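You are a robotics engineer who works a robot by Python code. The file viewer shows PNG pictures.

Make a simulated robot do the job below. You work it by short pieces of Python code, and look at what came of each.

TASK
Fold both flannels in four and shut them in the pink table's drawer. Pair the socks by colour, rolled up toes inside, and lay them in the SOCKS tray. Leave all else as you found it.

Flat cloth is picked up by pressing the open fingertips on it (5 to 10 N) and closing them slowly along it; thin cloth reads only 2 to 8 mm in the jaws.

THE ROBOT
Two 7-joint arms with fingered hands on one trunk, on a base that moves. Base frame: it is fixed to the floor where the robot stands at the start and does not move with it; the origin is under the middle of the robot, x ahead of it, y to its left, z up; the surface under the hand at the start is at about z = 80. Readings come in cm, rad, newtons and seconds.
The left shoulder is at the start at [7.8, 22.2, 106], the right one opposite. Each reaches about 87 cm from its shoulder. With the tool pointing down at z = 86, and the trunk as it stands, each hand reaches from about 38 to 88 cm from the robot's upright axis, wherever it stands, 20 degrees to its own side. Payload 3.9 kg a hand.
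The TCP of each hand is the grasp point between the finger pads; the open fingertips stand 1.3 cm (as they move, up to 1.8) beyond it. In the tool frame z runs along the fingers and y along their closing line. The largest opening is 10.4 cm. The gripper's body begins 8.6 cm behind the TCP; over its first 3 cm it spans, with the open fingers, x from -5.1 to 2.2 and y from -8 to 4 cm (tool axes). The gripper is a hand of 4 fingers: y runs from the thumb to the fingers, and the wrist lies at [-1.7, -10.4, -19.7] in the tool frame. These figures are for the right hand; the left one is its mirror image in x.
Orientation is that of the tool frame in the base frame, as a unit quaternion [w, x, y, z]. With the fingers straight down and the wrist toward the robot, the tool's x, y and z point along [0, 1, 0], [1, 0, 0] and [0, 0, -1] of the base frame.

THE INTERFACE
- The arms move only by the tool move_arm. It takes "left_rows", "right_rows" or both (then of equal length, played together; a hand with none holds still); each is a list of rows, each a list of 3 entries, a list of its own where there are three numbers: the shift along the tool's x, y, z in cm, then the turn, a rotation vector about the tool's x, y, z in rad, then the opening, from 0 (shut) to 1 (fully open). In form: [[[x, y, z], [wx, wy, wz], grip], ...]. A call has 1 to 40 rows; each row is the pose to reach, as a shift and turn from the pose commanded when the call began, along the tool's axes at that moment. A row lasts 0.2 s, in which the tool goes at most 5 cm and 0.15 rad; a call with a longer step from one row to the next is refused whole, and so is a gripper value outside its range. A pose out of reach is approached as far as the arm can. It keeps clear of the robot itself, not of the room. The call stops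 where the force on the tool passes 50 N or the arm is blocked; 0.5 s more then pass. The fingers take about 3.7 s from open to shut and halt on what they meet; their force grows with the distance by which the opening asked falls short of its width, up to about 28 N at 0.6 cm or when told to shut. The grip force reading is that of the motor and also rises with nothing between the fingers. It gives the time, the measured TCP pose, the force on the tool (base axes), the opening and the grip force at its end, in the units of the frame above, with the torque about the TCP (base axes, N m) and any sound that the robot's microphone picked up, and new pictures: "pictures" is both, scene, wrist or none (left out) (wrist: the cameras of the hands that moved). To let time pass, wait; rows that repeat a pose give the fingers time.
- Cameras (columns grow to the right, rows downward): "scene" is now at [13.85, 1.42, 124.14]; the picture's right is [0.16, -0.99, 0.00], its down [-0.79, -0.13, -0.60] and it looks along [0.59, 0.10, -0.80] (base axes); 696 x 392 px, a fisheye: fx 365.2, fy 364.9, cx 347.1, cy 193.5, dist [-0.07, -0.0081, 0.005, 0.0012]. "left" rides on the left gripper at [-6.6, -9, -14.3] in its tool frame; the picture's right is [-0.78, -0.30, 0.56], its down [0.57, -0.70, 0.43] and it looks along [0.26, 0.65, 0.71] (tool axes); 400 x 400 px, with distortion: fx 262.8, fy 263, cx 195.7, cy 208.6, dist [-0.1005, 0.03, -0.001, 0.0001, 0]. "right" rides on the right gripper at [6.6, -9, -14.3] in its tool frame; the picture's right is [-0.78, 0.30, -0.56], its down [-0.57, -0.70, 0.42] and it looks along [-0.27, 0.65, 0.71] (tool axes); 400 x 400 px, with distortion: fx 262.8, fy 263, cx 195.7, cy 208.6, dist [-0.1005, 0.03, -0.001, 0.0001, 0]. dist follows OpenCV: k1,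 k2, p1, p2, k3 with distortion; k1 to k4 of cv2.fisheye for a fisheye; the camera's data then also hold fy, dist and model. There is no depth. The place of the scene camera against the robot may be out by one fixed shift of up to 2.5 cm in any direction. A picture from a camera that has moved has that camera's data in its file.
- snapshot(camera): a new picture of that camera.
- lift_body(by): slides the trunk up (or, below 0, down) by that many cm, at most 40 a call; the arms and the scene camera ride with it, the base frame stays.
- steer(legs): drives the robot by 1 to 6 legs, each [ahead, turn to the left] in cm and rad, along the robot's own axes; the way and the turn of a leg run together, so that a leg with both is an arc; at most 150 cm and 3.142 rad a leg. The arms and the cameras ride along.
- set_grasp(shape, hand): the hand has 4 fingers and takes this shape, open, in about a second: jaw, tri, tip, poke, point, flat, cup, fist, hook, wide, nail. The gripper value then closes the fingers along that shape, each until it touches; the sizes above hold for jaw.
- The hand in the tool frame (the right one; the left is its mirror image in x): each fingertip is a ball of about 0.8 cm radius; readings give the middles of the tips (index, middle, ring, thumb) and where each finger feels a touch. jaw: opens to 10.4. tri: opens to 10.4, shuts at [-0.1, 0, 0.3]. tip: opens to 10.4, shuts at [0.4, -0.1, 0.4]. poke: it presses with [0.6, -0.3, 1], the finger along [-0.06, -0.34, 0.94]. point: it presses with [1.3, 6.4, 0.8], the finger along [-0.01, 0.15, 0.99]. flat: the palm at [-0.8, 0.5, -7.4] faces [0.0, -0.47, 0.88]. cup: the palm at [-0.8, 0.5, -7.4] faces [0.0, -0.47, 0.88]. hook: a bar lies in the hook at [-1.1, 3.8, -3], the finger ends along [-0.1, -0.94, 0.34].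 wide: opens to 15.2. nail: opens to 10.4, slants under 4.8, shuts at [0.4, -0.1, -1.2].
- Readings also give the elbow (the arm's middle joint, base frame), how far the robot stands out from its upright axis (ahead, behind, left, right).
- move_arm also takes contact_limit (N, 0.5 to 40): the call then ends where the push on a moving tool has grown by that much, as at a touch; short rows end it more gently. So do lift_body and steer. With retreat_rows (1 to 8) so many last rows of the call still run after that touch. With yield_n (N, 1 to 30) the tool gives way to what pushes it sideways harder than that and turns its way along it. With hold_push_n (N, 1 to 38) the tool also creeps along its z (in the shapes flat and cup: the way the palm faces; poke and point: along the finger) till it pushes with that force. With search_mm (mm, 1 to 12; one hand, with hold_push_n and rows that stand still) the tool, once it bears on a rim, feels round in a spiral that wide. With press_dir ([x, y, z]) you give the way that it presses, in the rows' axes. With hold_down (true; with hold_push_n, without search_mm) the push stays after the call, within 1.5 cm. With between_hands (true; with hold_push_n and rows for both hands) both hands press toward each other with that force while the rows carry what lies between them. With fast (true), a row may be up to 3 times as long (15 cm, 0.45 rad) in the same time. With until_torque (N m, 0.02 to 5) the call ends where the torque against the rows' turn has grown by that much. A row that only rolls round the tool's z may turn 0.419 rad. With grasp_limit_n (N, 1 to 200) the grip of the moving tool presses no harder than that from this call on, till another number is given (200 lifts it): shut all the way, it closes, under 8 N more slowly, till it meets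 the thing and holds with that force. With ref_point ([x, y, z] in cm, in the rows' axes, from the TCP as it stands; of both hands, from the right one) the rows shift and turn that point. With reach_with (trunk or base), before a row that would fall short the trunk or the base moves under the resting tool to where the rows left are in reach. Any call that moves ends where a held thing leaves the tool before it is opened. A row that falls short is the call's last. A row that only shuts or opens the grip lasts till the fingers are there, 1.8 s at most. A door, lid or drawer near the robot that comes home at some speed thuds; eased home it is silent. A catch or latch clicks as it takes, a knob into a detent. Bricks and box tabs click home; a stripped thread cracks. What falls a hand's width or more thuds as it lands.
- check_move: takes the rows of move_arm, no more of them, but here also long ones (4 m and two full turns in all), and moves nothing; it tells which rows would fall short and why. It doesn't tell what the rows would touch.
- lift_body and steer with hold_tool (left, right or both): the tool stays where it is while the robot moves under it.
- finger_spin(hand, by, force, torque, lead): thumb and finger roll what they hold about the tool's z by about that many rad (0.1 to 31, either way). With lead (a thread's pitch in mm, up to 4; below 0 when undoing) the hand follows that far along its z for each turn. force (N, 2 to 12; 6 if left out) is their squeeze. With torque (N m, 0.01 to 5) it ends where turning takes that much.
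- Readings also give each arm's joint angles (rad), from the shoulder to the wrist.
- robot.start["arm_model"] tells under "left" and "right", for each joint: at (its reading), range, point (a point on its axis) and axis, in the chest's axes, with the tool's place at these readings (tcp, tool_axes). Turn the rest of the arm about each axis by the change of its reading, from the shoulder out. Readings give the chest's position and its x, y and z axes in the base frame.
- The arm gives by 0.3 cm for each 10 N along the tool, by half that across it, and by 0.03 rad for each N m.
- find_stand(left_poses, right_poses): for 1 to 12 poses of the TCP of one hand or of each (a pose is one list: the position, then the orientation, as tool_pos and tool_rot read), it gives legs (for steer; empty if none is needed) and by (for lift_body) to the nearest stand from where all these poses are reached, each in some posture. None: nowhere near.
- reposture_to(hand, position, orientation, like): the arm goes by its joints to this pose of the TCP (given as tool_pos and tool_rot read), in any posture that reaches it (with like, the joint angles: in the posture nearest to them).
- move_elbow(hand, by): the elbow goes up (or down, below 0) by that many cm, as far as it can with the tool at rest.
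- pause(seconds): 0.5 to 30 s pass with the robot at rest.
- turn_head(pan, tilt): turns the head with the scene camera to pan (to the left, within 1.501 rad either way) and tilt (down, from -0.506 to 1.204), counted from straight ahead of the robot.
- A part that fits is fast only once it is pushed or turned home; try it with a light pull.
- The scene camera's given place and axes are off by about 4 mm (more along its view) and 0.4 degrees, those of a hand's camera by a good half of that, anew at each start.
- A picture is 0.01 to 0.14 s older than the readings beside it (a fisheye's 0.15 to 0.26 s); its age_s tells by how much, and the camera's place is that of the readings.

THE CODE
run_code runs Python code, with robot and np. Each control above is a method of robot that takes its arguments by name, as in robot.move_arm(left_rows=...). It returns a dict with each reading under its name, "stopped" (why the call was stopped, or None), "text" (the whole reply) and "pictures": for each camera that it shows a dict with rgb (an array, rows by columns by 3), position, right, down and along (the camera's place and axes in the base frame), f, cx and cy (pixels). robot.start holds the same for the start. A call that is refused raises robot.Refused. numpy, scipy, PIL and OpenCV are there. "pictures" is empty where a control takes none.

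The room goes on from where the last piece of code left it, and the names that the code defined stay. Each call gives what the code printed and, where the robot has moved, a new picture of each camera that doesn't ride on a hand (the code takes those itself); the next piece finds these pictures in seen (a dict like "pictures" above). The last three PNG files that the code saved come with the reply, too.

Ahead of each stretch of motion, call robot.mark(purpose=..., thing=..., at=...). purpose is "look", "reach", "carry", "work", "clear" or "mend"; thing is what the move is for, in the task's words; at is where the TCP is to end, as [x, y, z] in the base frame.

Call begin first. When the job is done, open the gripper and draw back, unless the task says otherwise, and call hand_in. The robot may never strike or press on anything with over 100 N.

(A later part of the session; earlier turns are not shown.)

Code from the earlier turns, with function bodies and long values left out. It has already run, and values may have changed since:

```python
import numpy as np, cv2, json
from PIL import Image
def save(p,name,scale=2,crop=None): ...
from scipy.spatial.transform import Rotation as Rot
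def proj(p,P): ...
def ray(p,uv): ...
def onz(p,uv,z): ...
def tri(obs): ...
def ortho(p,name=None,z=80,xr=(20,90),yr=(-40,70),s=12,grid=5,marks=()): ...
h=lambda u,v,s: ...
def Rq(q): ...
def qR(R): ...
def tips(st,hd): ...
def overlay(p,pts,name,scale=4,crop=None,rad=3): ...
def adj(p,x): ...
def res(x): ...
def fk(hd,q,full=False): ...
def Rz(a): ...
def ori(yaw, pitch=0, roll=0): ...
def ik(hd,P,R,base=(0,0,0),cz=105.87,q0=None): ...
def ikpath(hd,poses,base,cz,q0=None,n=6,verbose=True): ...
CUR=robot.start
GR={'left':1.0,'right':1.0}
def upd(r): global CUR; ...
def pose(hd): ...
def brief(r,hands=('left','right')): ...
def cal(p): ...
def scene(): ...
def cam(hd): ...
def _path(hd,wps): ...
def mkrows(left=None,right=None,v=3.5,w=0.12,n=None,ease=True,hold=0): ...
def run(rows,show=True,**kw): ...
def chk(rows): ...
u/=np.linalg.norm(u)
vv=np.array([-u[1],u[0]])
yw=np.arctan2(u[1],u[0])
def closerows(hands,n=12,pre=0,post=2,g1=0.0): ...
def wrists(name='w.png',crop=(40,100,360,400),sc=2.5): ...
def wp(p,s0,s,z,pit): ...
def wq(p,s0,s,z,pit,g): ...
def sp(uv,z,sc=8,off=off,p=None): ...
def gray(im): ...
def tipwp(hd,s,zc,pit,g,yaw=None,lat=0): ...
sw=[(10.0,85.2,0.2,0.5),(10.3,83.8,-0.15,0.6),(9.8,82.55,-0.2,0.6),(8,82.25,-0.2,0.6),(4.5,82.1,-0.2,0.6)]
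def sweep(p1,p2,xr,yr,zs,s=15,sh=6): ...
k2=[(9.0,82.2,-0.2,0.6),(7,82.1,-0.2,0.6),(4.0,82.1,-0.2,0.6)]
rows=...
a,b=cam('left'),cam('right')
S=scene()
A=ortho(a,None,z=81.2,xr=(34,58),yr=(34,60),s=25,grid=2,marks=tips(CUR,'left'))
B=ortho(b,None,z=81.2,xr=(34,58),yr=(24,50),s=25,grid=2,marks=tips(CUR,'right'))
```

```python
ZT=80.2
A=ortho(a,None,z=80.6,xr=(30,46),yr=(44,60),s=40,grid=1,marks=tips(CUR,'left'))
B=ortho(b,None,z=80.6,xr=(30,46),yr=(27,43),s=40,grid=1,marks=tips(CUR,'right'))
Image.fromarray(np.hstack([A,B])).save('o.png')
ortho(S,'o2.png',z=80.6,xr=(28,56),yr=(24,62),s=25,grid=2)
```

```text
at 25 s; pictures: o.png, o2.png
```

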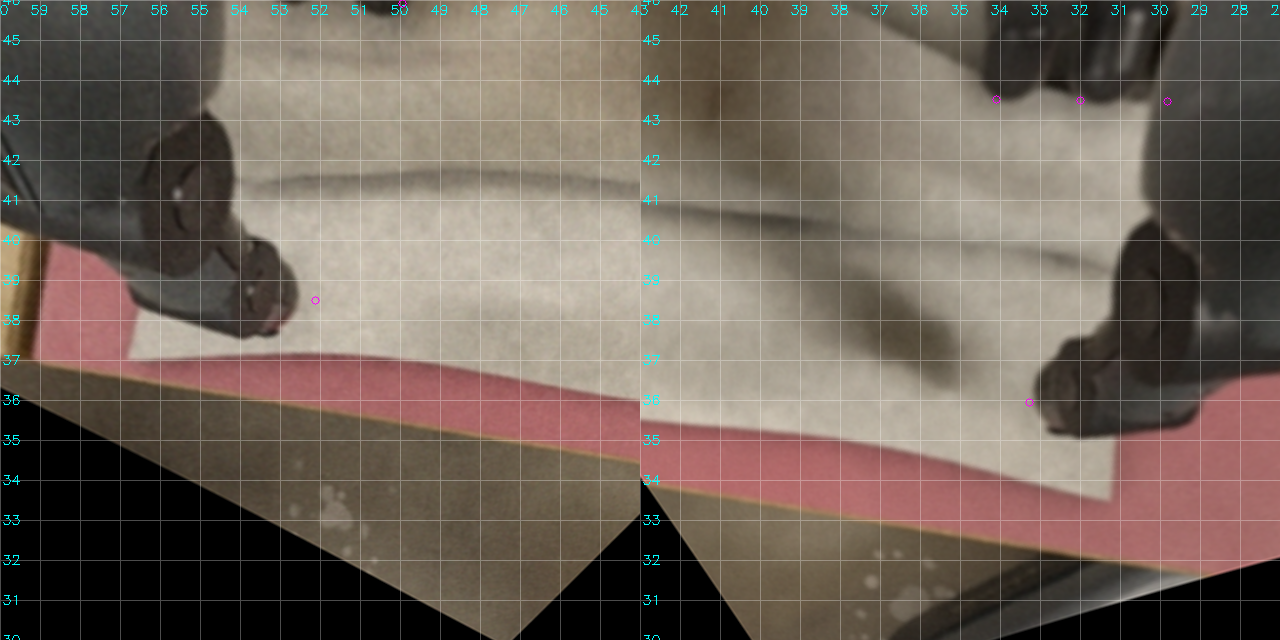

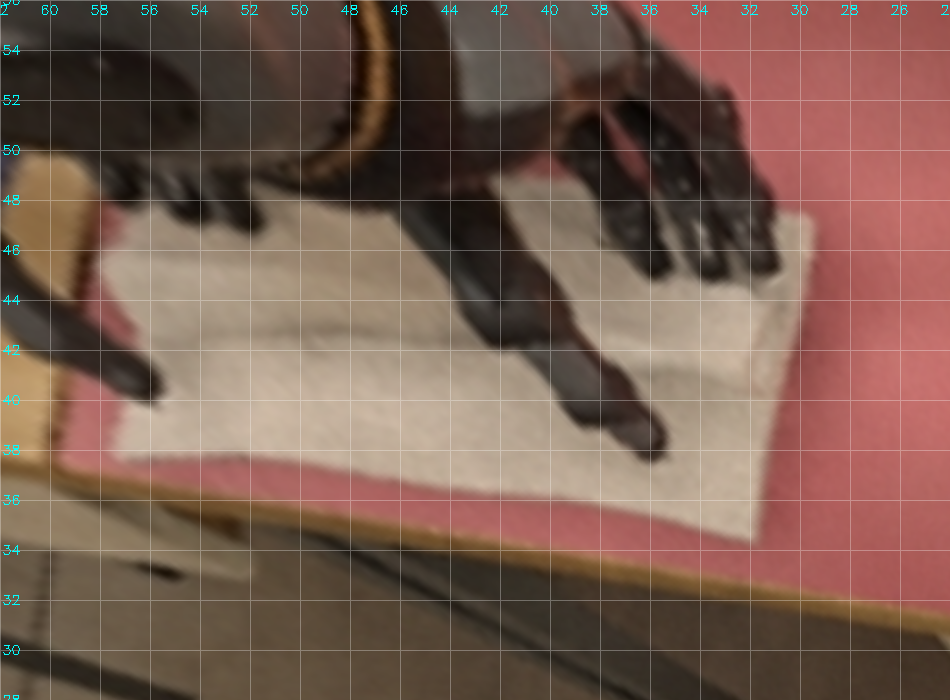

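```python
def thumbwp(P,R,g): return (np.array(P,float)-R@np.array([0,-(g*5.2+0.8),0.3]),R,g)
tl=np.array([37.6,53.6]); tr=np.array([34.65,34.3]); yr_=yw+0.05
pL,RL=pose('left'); pR,RR=pose('right')
rows=mkrows(left=[(pL+[-0.3,0,2.2],ori(yw,-0.1),0.5),thumbwp([*tl,84.8],ori(yw,0.12),0.13),thumbwp([*tl,81.9],ori(yw,0.15),0.13)],
            right=[(pR+[-0.3,0,2.2],ori(yr_,-0.1),0.5),thumbwp([*tr,84.8],ori(yr_,0.12),0.13),thumbwp([*tr,81.9],ori(yr_,0.15),0.13)],v=1.0,w=0.08)
t=chk(rows)
if 'every row' in t:
    robot.mark(purpose='mend',thing='white flannel',at=thumbwp([*tl,81.2],ori(yw,0.15),0.13)[0].round(1).tolist())
    r=run(rows); print(tips(CUR,'left').round(1),tips(CUR,'right').round(1))
    a,b=wrists(crop=(100,150,400,400),sc=2.6)
```

```text
16 rows: every row is in reach
left fingertips at the last pose, as now bent (base frame): [[42.7, 51.9, 82.6], [43.0, 54.0, 82.6], [43.3, 56.2, 82.9], [35.2, 54.1, 81.5]]
right fingertips at the last pose, as now bent (base frame): [[40.0, 34.8, 82.6], [39.9, 32.7, 82.6], [39.6, 30.5, 83.1], [32.3, 34.4, 81.6]]
t 28.6 stopped: None base [-0.19, 0.02, 0.451] chest z 105.91
  left [38.91, 53.51, 82.38] yaw -0.14 z [ 0.14 -0.02 -0.99] F [-0.1, -0.3, 0.2] gap 1.38 gf 0.0 q [0.216, 1.14, -0.154, 1.967, 1.285, -1.002, -0.11]
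  right [36.1, 34.23, 82.4] yaw -0.09 z [ 0.14 -0.02 -0.99] F [0.0, 0.0, 0.2] gap 1.41 gf 0.2 q [1.798, 0.113, -1.532, 1.346, -2.023, 1.735, -1.028]
   left joints allow a turn about the tool's z of [2.967, -0.349]
   right joints allow a turn about the tool's z of [0.698, -1.745]
[[40.2 52.6 82.2]
 [40.7 54.4 82.2]
 [40.9 56.4 82.5]
 [37.6 53.7 81.9]] [[37.6 34.9 82.2]
 [37.5 33.  82.2]
 [37.3 31.  82.7]
 [34.5 34.3 81.8]]
at 29 s; pictures: scene, w.png
```

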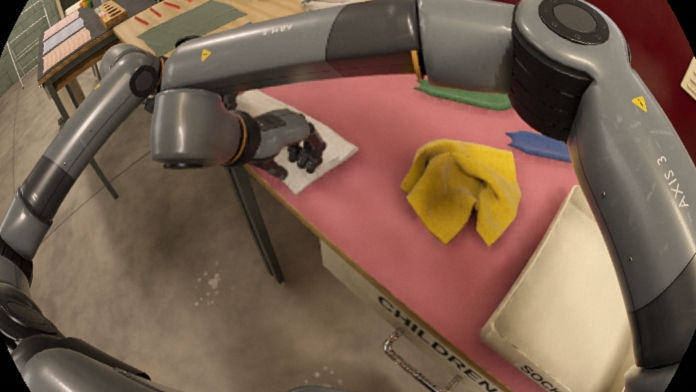

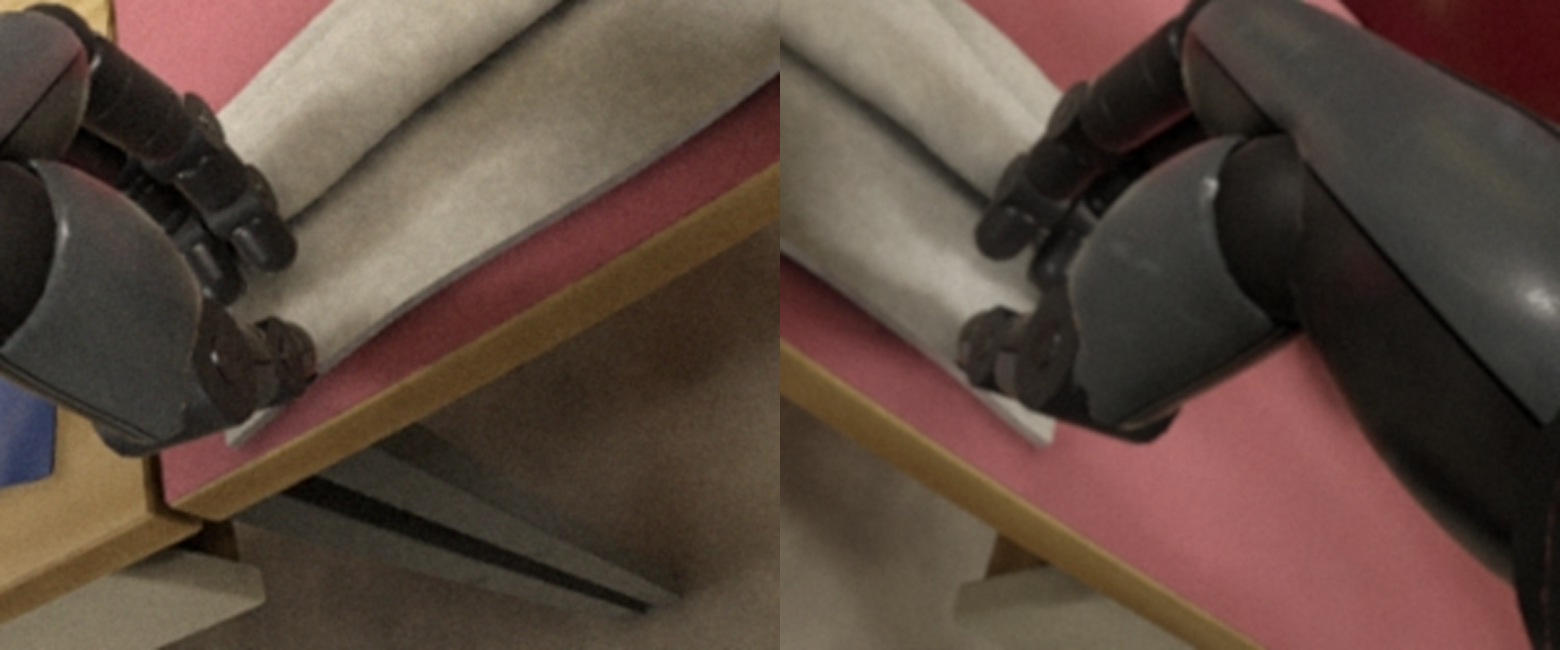

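```python
def cat(*rs):
    o={}
    for r_ in rs:
        for k,v_ in r_.items(): o.setdefault(k,[]); o[k]=o[k]+v_
    return o
still=closerows(['left','right'],n=0,pre=5,post=0)
op=mkrows(left=[thumbwp([*tl,81.9],ori(yw,0.05),0.37)],right=[thumbwp([*tr,81.85],ori(yr_,0.05),0.37)],n=8,ease=False,hold=1)
r=run(cat(still,op),hold_push_n=3); print(tips(CUR,'left').round(1),tips(CUR,'right').round(1))
a,b=wrists(crop=(100,150,400,400),sc=2.6); S=scene(); save(S,'s.png',6,(200,70,400,210))
```

```text
t 31.9 stopped: None base [-0.19, 0.02, 0.451] chest z 105.91
  left [40.41, 53.14, 81.7] yaw -0.15 z [ 0.05 -0.01 -1.  ] F [-0.1, 0.3, 2.7] gap 4.02 gf 0.0 q [0.356, 1.114, -0.269, 1.895, 1.255, -1.091, -0.079]
  right [37.37, 33.97, 81.65] yaw -0.09 z [ 0.05 -0.   -1.  ] F [-0.1, 0.5, 1.8] gap 3.69 gf 13.5 q [1.752, 0.18, -1.515, 1.347, -1.993, 1.669, -1.079]
   left joints allow a turn about the tool's z of [2.967, -0.349]
   right joints allow a turn about the tool's z of [1.047, -1.571]
[[43.  51.8 81.5]
 [43.2 53.8 81.4]
 [43.5 55.9 81.7]
 [37.4 53.7 81.3]] [[39.8 34.6 81.5]
 [40.  32.6 81.5]
 [39.4 30.6 81.7]
 [35.1 34.2 81.3]]
at 33 s; pictures: scene, w.png, s.png
```

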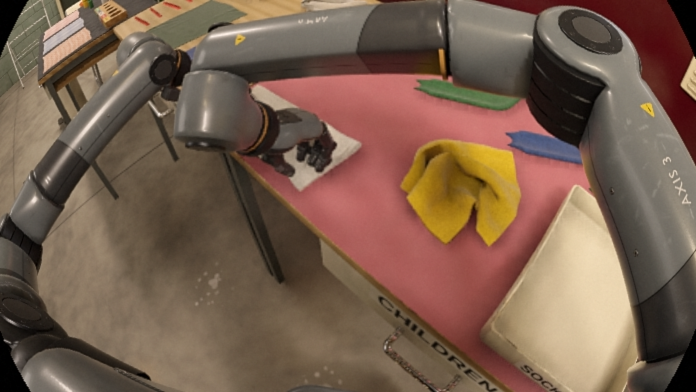

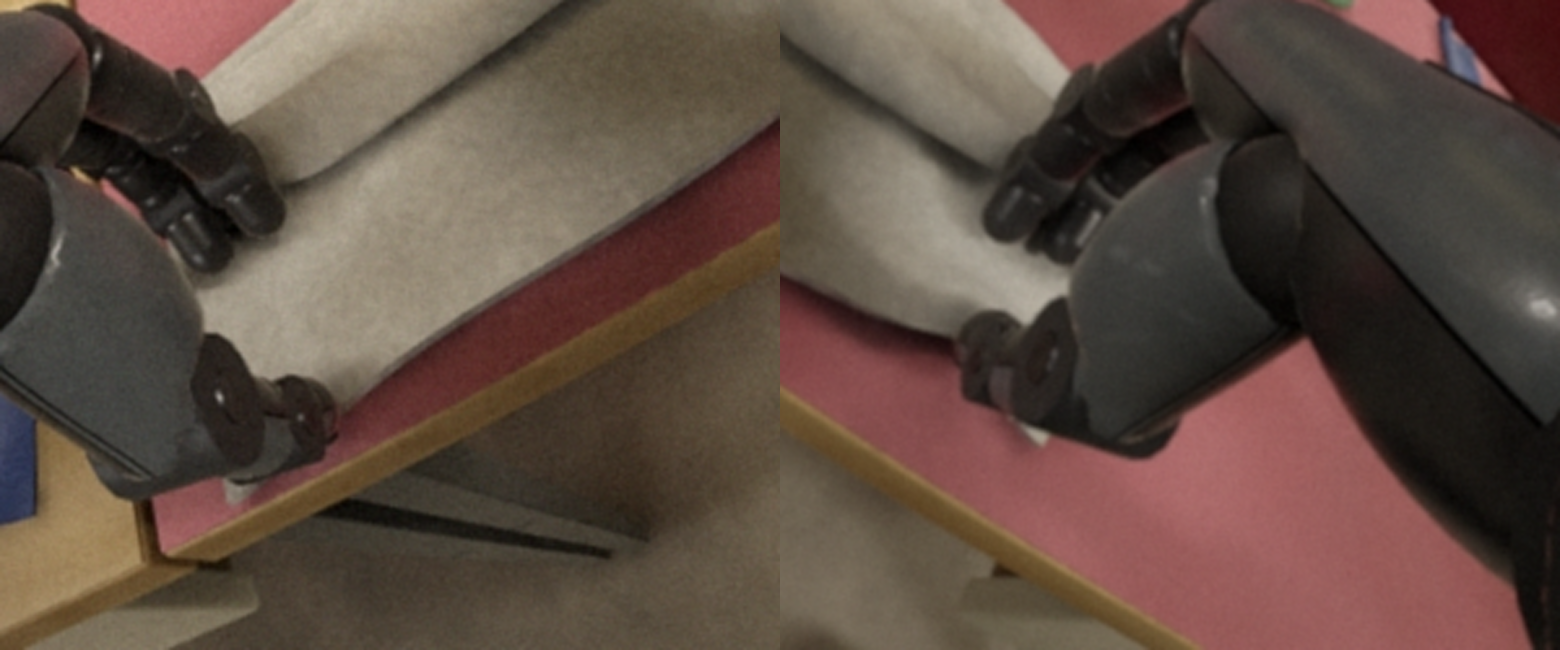

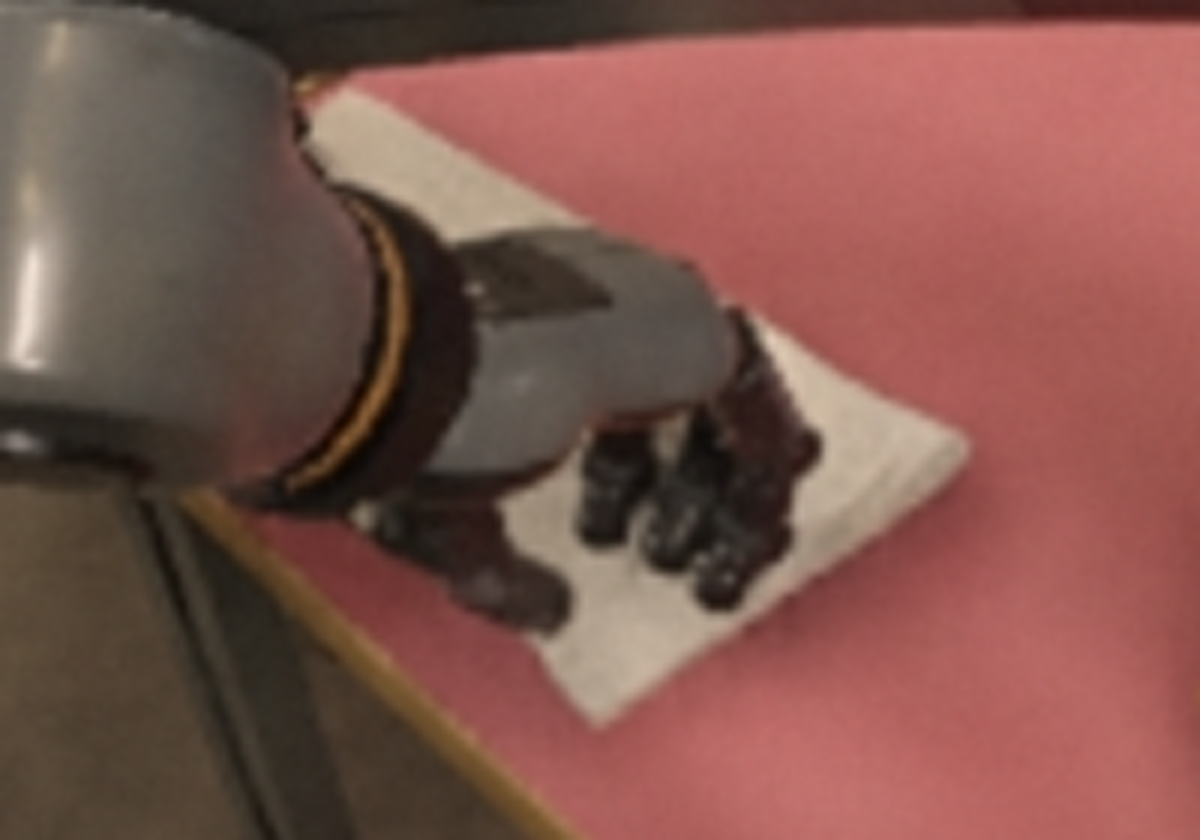

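```python
pL,_=pose('left'); pR,_=pose('right')
lv=mkrows(left=[(pL,ori(yw,0.0))],right=[(pR,ori(yr_,0.0))],n=2,ease=False,hold=2)
cl={}
for hd in ('left','right'):
    e=lv[hd+'_rows'][-1]; g0=GR[hd]
    cl[hd+'_rows']=[[e[0],e[1],round(g0*(1-(i+1)/10),3)] for i in range(10)]+[[e[0],e[1],0.0]]
robot.mark(purpose='mend',thing='white flannel',at=pL.round(1).tolist())
r=run(cat(lv,cl),hold_push_n=7); print(tips(CUR,'left').round(1),tips(CUR,'right').round(1))
a,b=wrists(crop=(100,150,400,400),sc=2.6); S=scene(); save(S,'s.png',6,(200,70,400,210))
```

```text
t 38.3 stopped: None base [-0.19, 0.02, 0.451] chest z 105.92
  left [40.49, 53.04, 81.47] yaw -0.14 z [ 0.01  0.   -1.  ] F [-0.2, -1.4, 7.7] gap 0.87 gf 28.5 q [0.396, 1.107, -0.305, 1.874, 1.243, -1.133, -0.059]
  right [37.52, 33.96, 81.39] yaw -0.09 z [ 0.01 -0.   -1.  ] F [1.3, 0.3, 7.6] gap 0.96 gf 28.5 q [1.733, 0.19, -1.506, 1.332, -1.977, 1.648, -1.105]
   left_mean force [0.62, -0.16, 6.56]
   right_mean force [0.6, 0.12, 6.66]
   left joints allow a turn about the tool's z of [2.967, -0.349]
   right joints allow a turn about the tool's z of [0.873, -1.571]
[[41.6 52.1 81.2]
 [41.9 54.  81.2]
 [41.7 56.  81.5]
 [40.2 53.  81.5]] [[38.8 34.6 81.1]
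 [38.8 32.7 81.2]
 [38.1 30.9 81.4]
 [37.1 34.  81.4]]
at 38 s; pictures: scene, w.png, s.png
```

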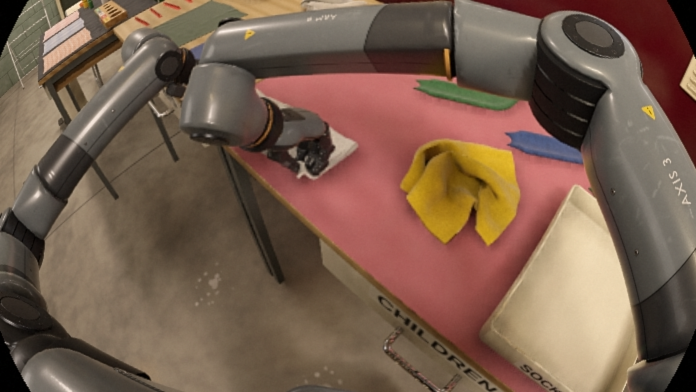

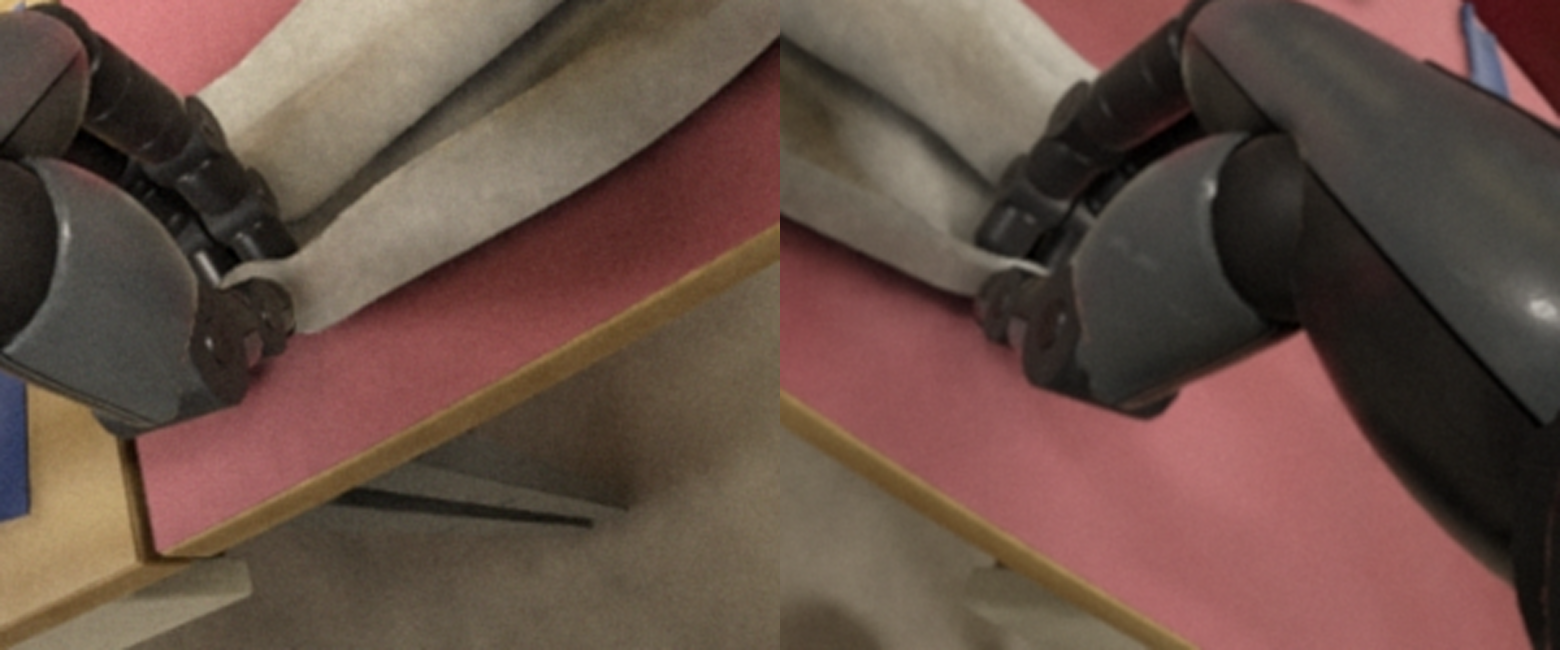

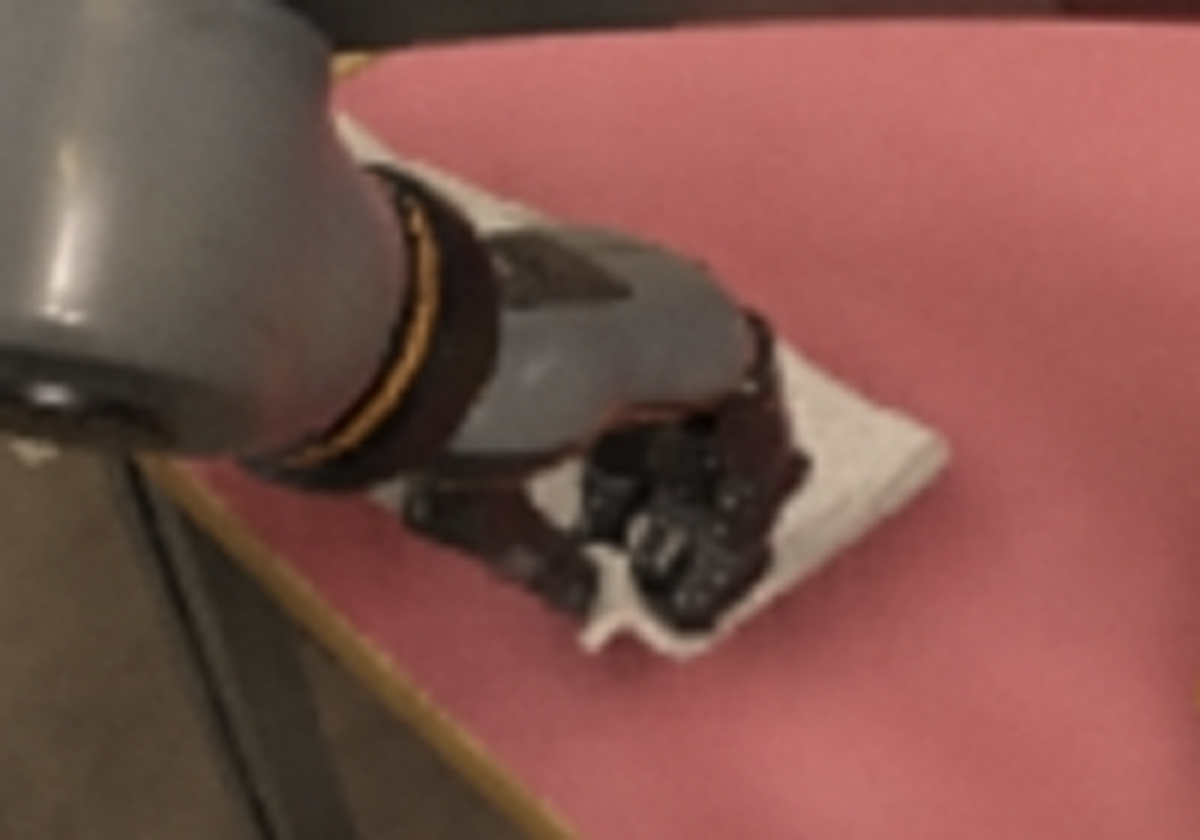

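```python
pL0,_=pose('left'); pR0,_=pose('right')
def both(path,**kw):
    return mkrows(left=[([*(pL0[:2]+s*u+lat*vv),z],ori(yw,pit),g) for s,lat,z,pit,g in path],right=[([*(pR0[:2]+s*u+lat*vv),z],ori(yr_,pit),g) for s,lat,z,pit,g in path],**kw)
up=[(1,0,87,0.1,0),(7,-0.3,97,0.3,0),(15,-0.7,105.5,0.5,0),(22.5,-1,107,0.55,0)]
t=chk(both(up+[(22,-1,103.5,0.55,0),(11,-1,91.5,0.3,0),(2,-1,82.6,0.0,0)],v=4))
rows=both(up,v=2.6)
if 'every row' in t:
    robot.mark(purpose='mend',thing='white flannel',at=[*(pL0[:2]+22.5*u).round(1),107])
    r=run(rows)
    a,b=wrists(crop=(0,0,400,400),sc=2); S=scene(); save(S,'s.png',4,(150,0,450,200))
```

```text
1 rows: every row is in reach
left fingertips at the last pose, as now bent (base frame): [[43.4, 50.9, 81.8], [43.7, 52.8, 81.8], [43.5, 54.7, 82.1], [42.0, 51.8, 82.1]]
right fingertips at the last pose, as now bent (base frame): [[40.6, 33.4, 81.8], [40.6, 31.5, 81.8], [39.9, 29.6, 82.1], [38.9, 32.7, 82.2]]
t 42.4 stopped: None base [-0.19, 0.02, 0.451] chest z 105.78
  left [62.82, 49.04, 106.37] yaw -0.14 z [ 0.51 -0.07 -0.85] F [-0.6, -1.2, 0.2] gap 0.57 gf 28.3 q [1.068, 0.77, -0.386, 1.403, 1.162, -0.955, -0.044]
  right [59.84, 29.84, 106.34] yaw -0.09 z [ 0.51 -0.04 -0.86] F [0.3, 1.0, 0.0] gap 0.66 gf 27.9 q [2.066, 0.538, -1.576, 1.274, -2.18, 1.628, -1.513]
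   left joints allow a turn about the tool's z of [0.873, -0.349]
   right joints allow a turn about the tool's z of [1.047, -1.222]
at 43 s; pictures: scene, w.png, s.png
```

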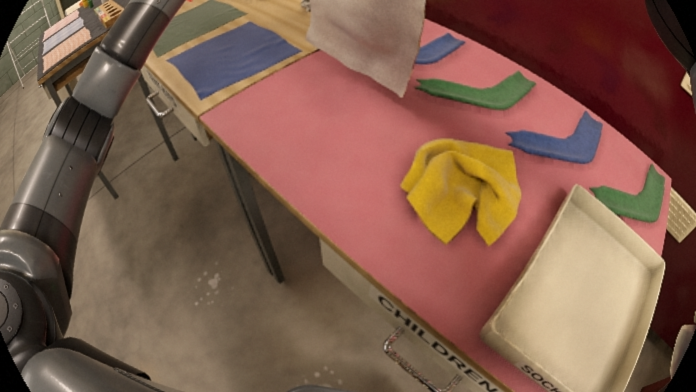

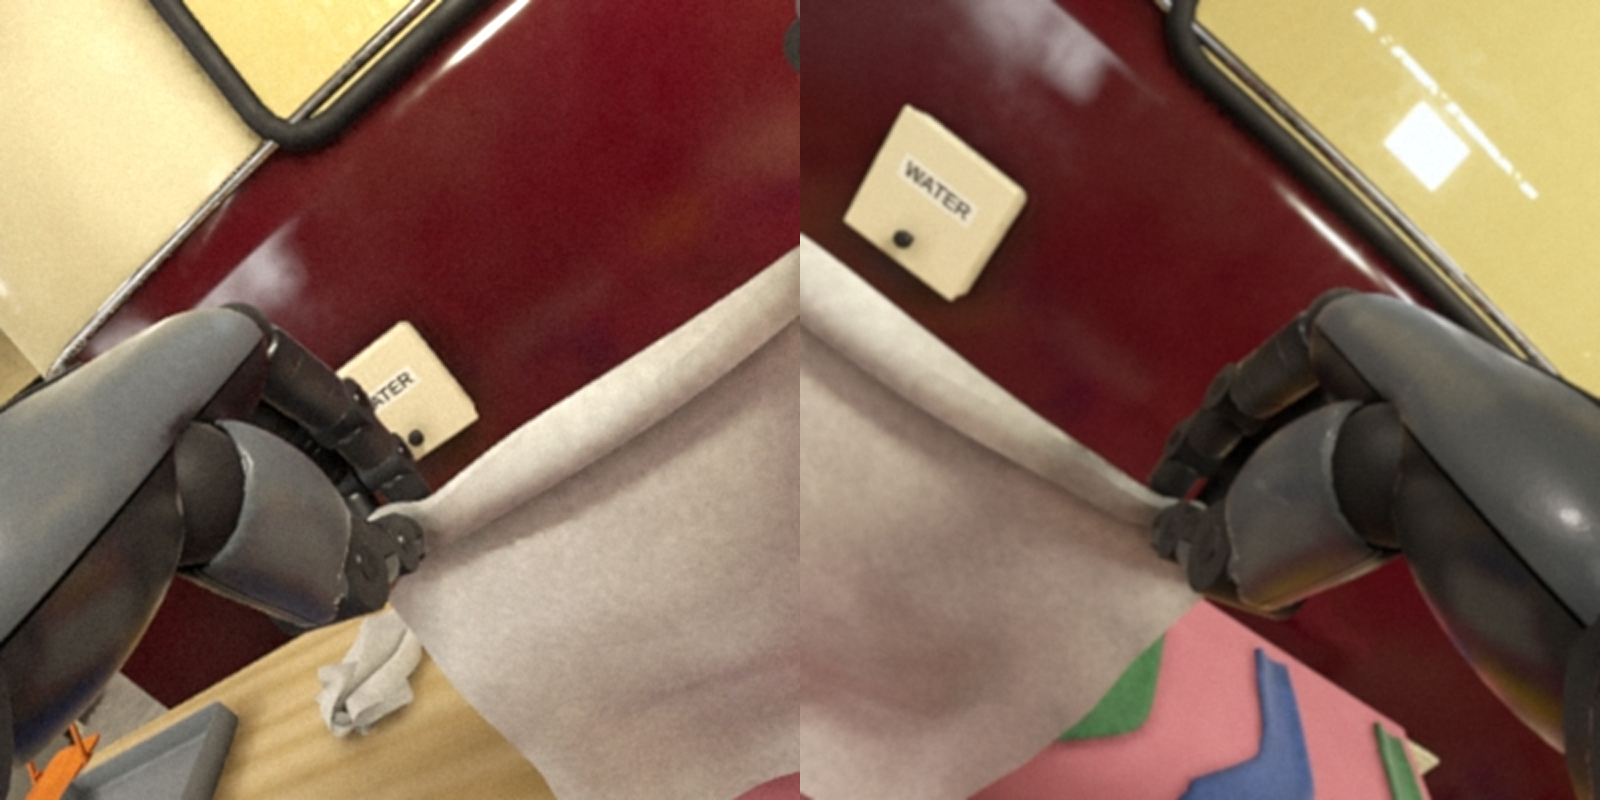

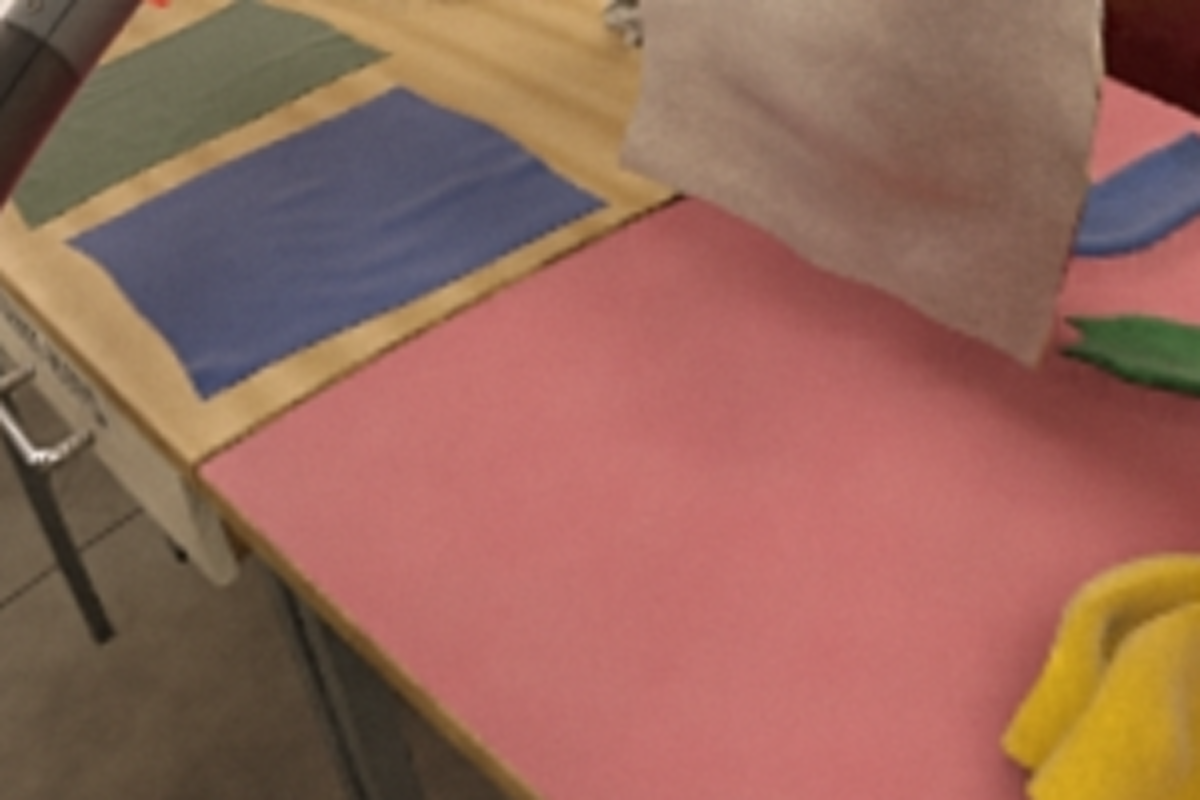

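```python
import inspect
_mk=mkrows
def mkrows(left=None,right=None,v=3.5,w=0.12,n=None,ease=True,hold=0):
    if n: return _mk(left,right,v,w,n,ease,hold)
    n0=1
    for k,x in (('left',left),('right',right)):
        if x:
            Ps,Rs,gs,d=_path(k,x)
            n0=max(n0,int(np.linalg.norm(np.diff(Ps,axis=0),axis=1).sum()/v)+1,int(sum(Rot.from_matrix(Rs[i+1]@Rs[i].T).magnitude() for i in range(len(x)))/w)+1)
    for n in range(min(n0,40-hold),41-hold):
        o=_mk(left,right,v,w,n,ease,hold); ok=True
        for rows in o.values():
            P=np.array([[0,0,0]]+[q[0] for q in rows]); R=Rot.from_rotvec([[0,0,0]]+[q[1] for q in rows])
            if np.linalg.norm(np.diff(P,axis=0),axis=1).max()>v or (R[1:]*R[:-1].inv()).magnitude().max()>w: ok=False
        if ok: break
    return o
d=ray(S,np.array(h(1035,365,4))+[150,0]); print(S['position']+d*(60.0-S['position'][0])/d[0])
dn=[(22.3,-1,103.6,0.55,0),(17.5,-1,100,0.5,0),(9.5,-1,92,0.35,0),(2.5,-1,85.3,0.12,0),(0.7,-1,83.6,0.03,0),(1.4,-1,82.3,0.0,0)]
rows=both(dn,v=2.2); t=chk(rows)
if 'every row' in t:
    robot.mark(purpose='mend',thing='white flannel',at=[*(pL0[:2]+1.4*u-vv).round(1),82])
    r=run(rows)
    a,b=wrists(crop=(0,0,400,400),sc=2); S=scene(); save(S,'s.png',5,(180,30,440,210))
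```

```text
[60.         27.74511669 85.29554509]
20 rows: every row is in reach
left fingertips at the last pose, as now bent (base frame): [[42.7, 51.0, 82.0], [42.9, 52.9, 82.0], [42.7, 54.8, 82.4], [41.4, 52.0, 82.4]]
right fingertips at the last pose, as now bent (base frame): [[40.1, 33.3, 81.9], [40.0, 31.4, 81.9], [39.3, 29.6, 82.3], [38.4, 32.7, 82.3]]
t 50.8 stopped: None base [-0.19, 0.02, 0.451] chest z 105.78
  left [41.65, 51.9, 82.35] yaw -0.14 z [-0. -0. -1.] F [-0.3, -0.4, -0.1] gap 0.54 gf 27.5 q [0.459, 1.103, -0.347, 1.878, 1.237, -1.161, -0.014]
  right [38.66, 32.61, 82.29] yaw -0.09 z [-0. -0. -1.] F [0.0, 0.4, 0.4] gap 0.63 gf 27.3 q [1.726, 0.267, -1.487, 1.403, -1.976, 1.658, -1.121]
   left joints allow a turn about the tool's z of [2.967, -0.349]
   right joints allow a turn about the tool's z of [1.047, -1.571]
at 51 s; pictures: scene, w.png, s.png
```

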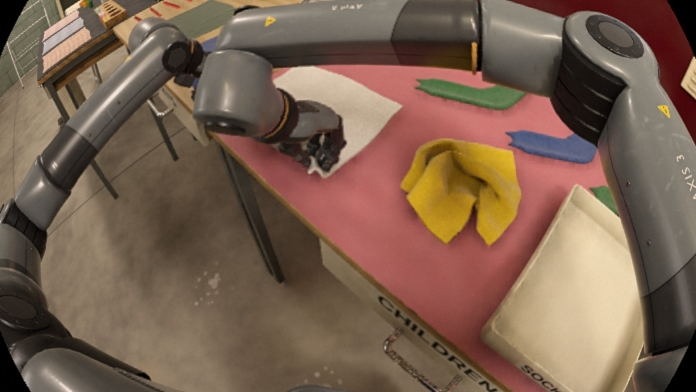

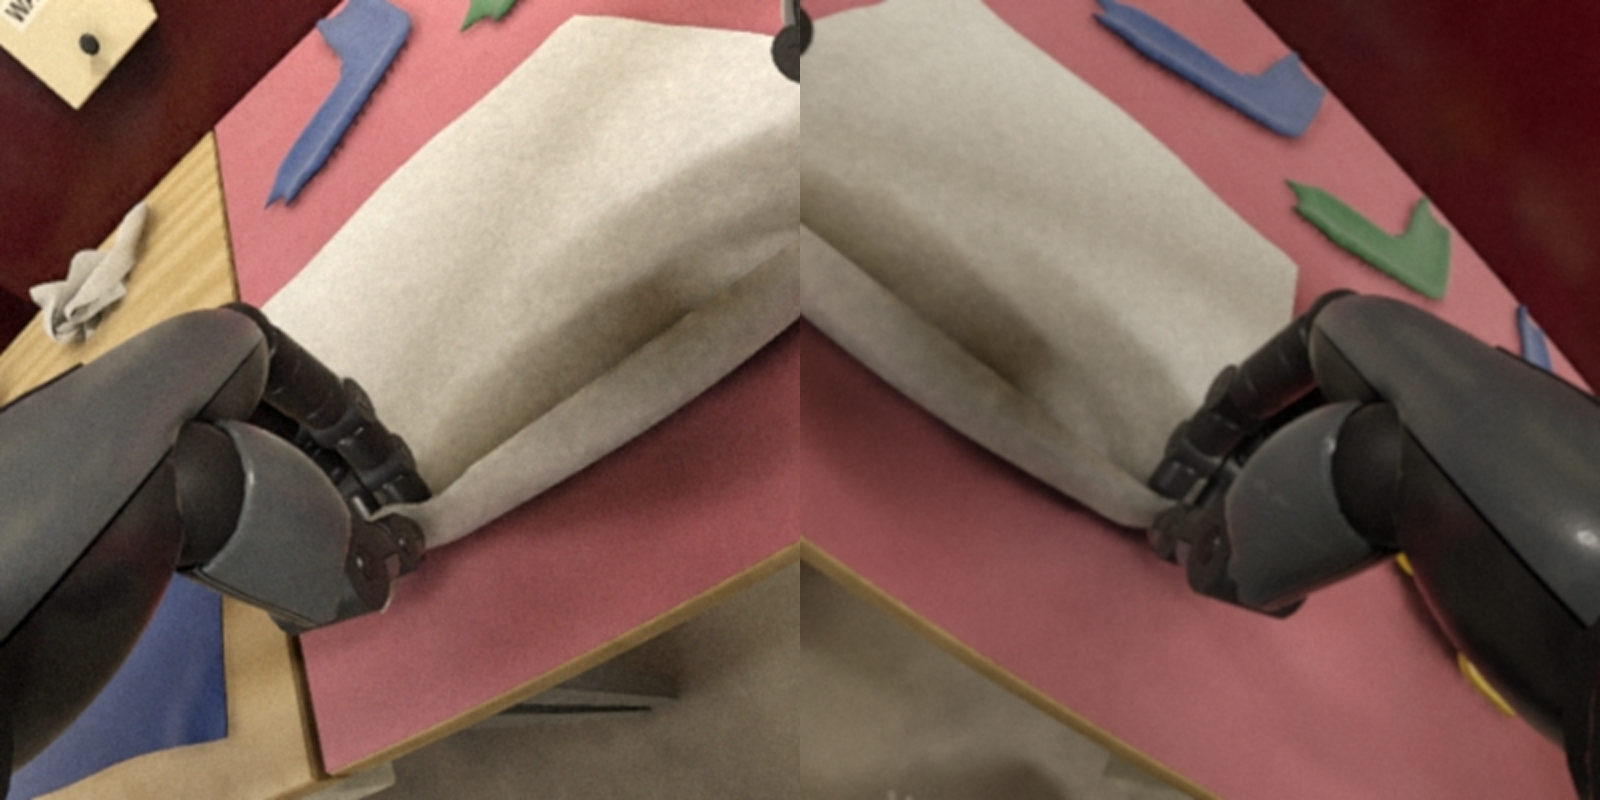

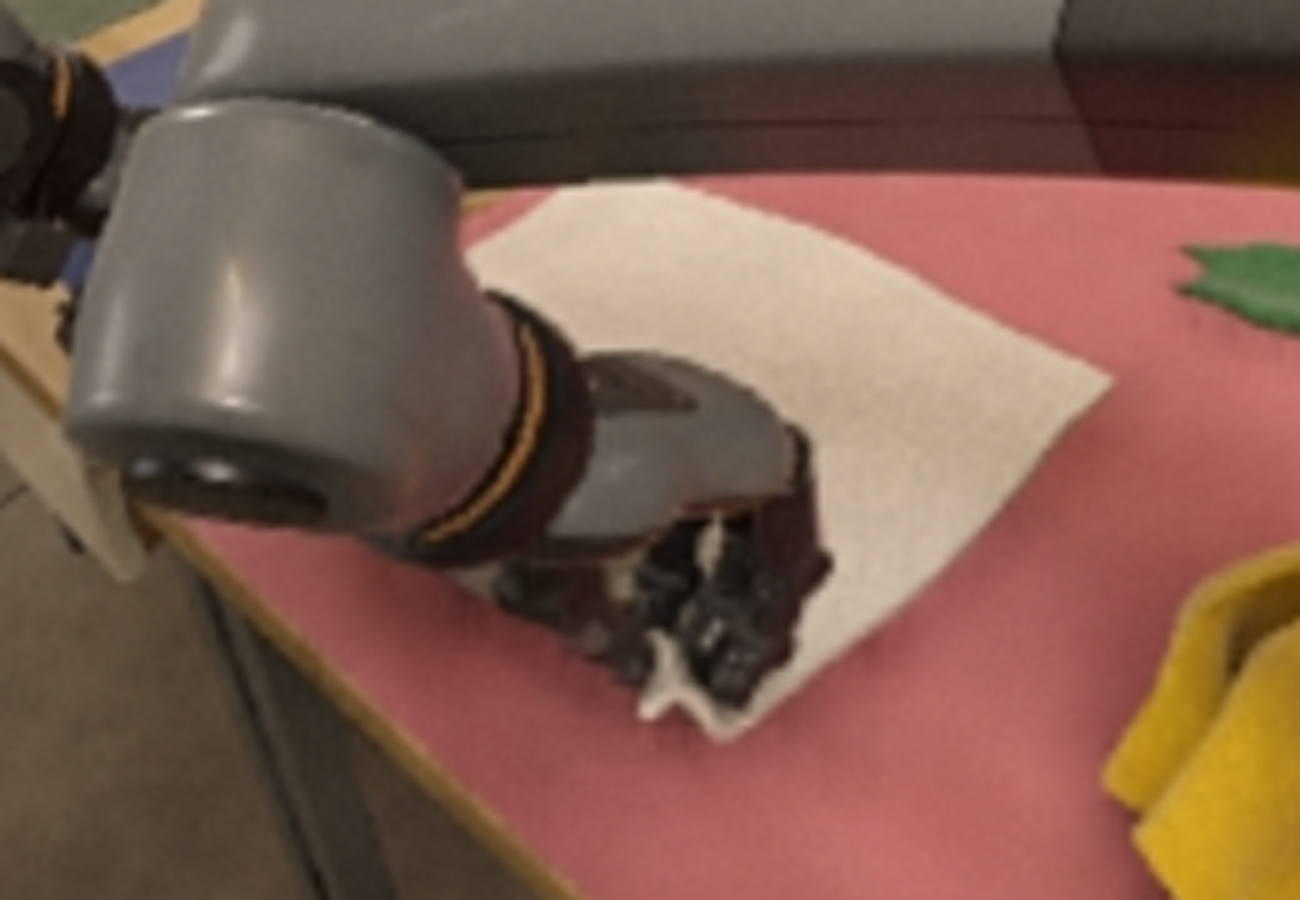

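```python
pL,_=pose('left'); pR,_=pose('right')
FR2=onz(S,np.array(h(1115,380,5))+[180,30],81.1); print('FR',FR2, onz(b,h(499,267,2),80.7), onz(a,h(574,16,2),80.7), 'FL',onz(a,h(257,308,2),80.7))
still=closerows(['left','right'],n=0,pre=3,post=0)
op=mkrows(left=[([*(pL[:2]-1.0*u),pL[2]],ori(yw),0.38)],right=[([*(pR[:2]-1.0*u),pR[2]],ori(yr_),0.38)],n=8,ease=False)
robot.mark(purpose='clear',thing='white flannel',at=[*(pL[:2]-u).round(1),81.6])
r=run(cat(still,op),hold_push_n=2)
pL,_=pose('left'); pR,_=pose('right')
ml=pL[:2]+9.7*u; mr=pR[:2]+9.9*u
rows=mkrows(left=[(pL+[0.3,0,3.2],ori(yw),0.4),([*(ml-3*u),86.3],ori(yw),0.43),([*ml,85.0],ori(yw),0.43)],right=[(pR+[0.3,0,3.2],ori(yr_),0.4),([*(mr-3*u),86.3],ori(yw),0.43),([*mr,85.0],ori(yw),0.43)],v=2.0)
robot.mark(purpose='reach',thing='white flannel',at=[*ml.round(1),85])
r=run(rows)
a,b=cam('left'),cam('right'); S=scene()
A=ortho(a,None,z=80.7,xr=(34,68),yr=(34,60),s=22,grid=2,marks=tips(CUR,'left'))
B=ortho(b,None,z=80.7,xr=(34,68),yr=(22,48),s=22,grid=2,marks=tips(CUR,'right'))
Image.fromarray(np.hstack([A,B])).save('o.png')
ortho(S,'o2.png',z=81.2,xr=(30,68),yr=(22,60),s=22,grid=2)
```

```text
FR [60.49191993 28.71303645 81.1       ] [60.08479503 28.49927088 80.7       ] [60.20150199 28.90323968 80.7       ] FL [61.97959768 53.78045836 80.7       ]
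t 53.5 stopped: None base [-0.19, 0.02, 0.451] chest z 105.78
  left [40.66, 52.1, 81.65] yaw -0.14 z [-0.  0. -1.] F [-0.5, -0.2, 1.7] gap 3.93 gf 0.0 q [0.414, 1.119, -0.328, 1.899, 1.239, -1.141, -0.023]
  right [37.74, 32.72, 82.28] yaw -0.09 z [-0. -0. -1.] F [-0.2, 0.1, 0.0] gap 3.69 gf 0.0 q [1.731, 0.251, -1.484, 1.407, -1.972, 1.669, -1.105]
   left joints allow a turn about the tool's z of [2.967, -0.349]
   right joints allow a turn about the tool's z of [1.047, -1.571]
t 56.1 stopped: None base [-0.19, 0.02, 0.451] chest z 105.77
  left [50.31, 50.74, 84.96] yaw -0.14 z [ 0.  0. -1.] F [-0.2, -0.1, 0.2] gap 4.32 gf 0.1 q [0.766, 0.92, -0.504, 1.618, 1.171, -1.216, -0.01]
  right [47.58, 31.33, 85.01] yaw -0.14 z [ 0. -0. -1.] F [-0.2, 0.1, -0.1] gap 4.32 gf 0.2 q [1.73, 0.403, -1.491, 1.321, -1.969, 1.599, -1.279]
   left joints allow a turn about the tool's z of [1.222, -0.349]
   right joints allow a turn about the tool's z of [1.222, -1.396]
at 56 s; pictures: scene, o.png, o2.png
```

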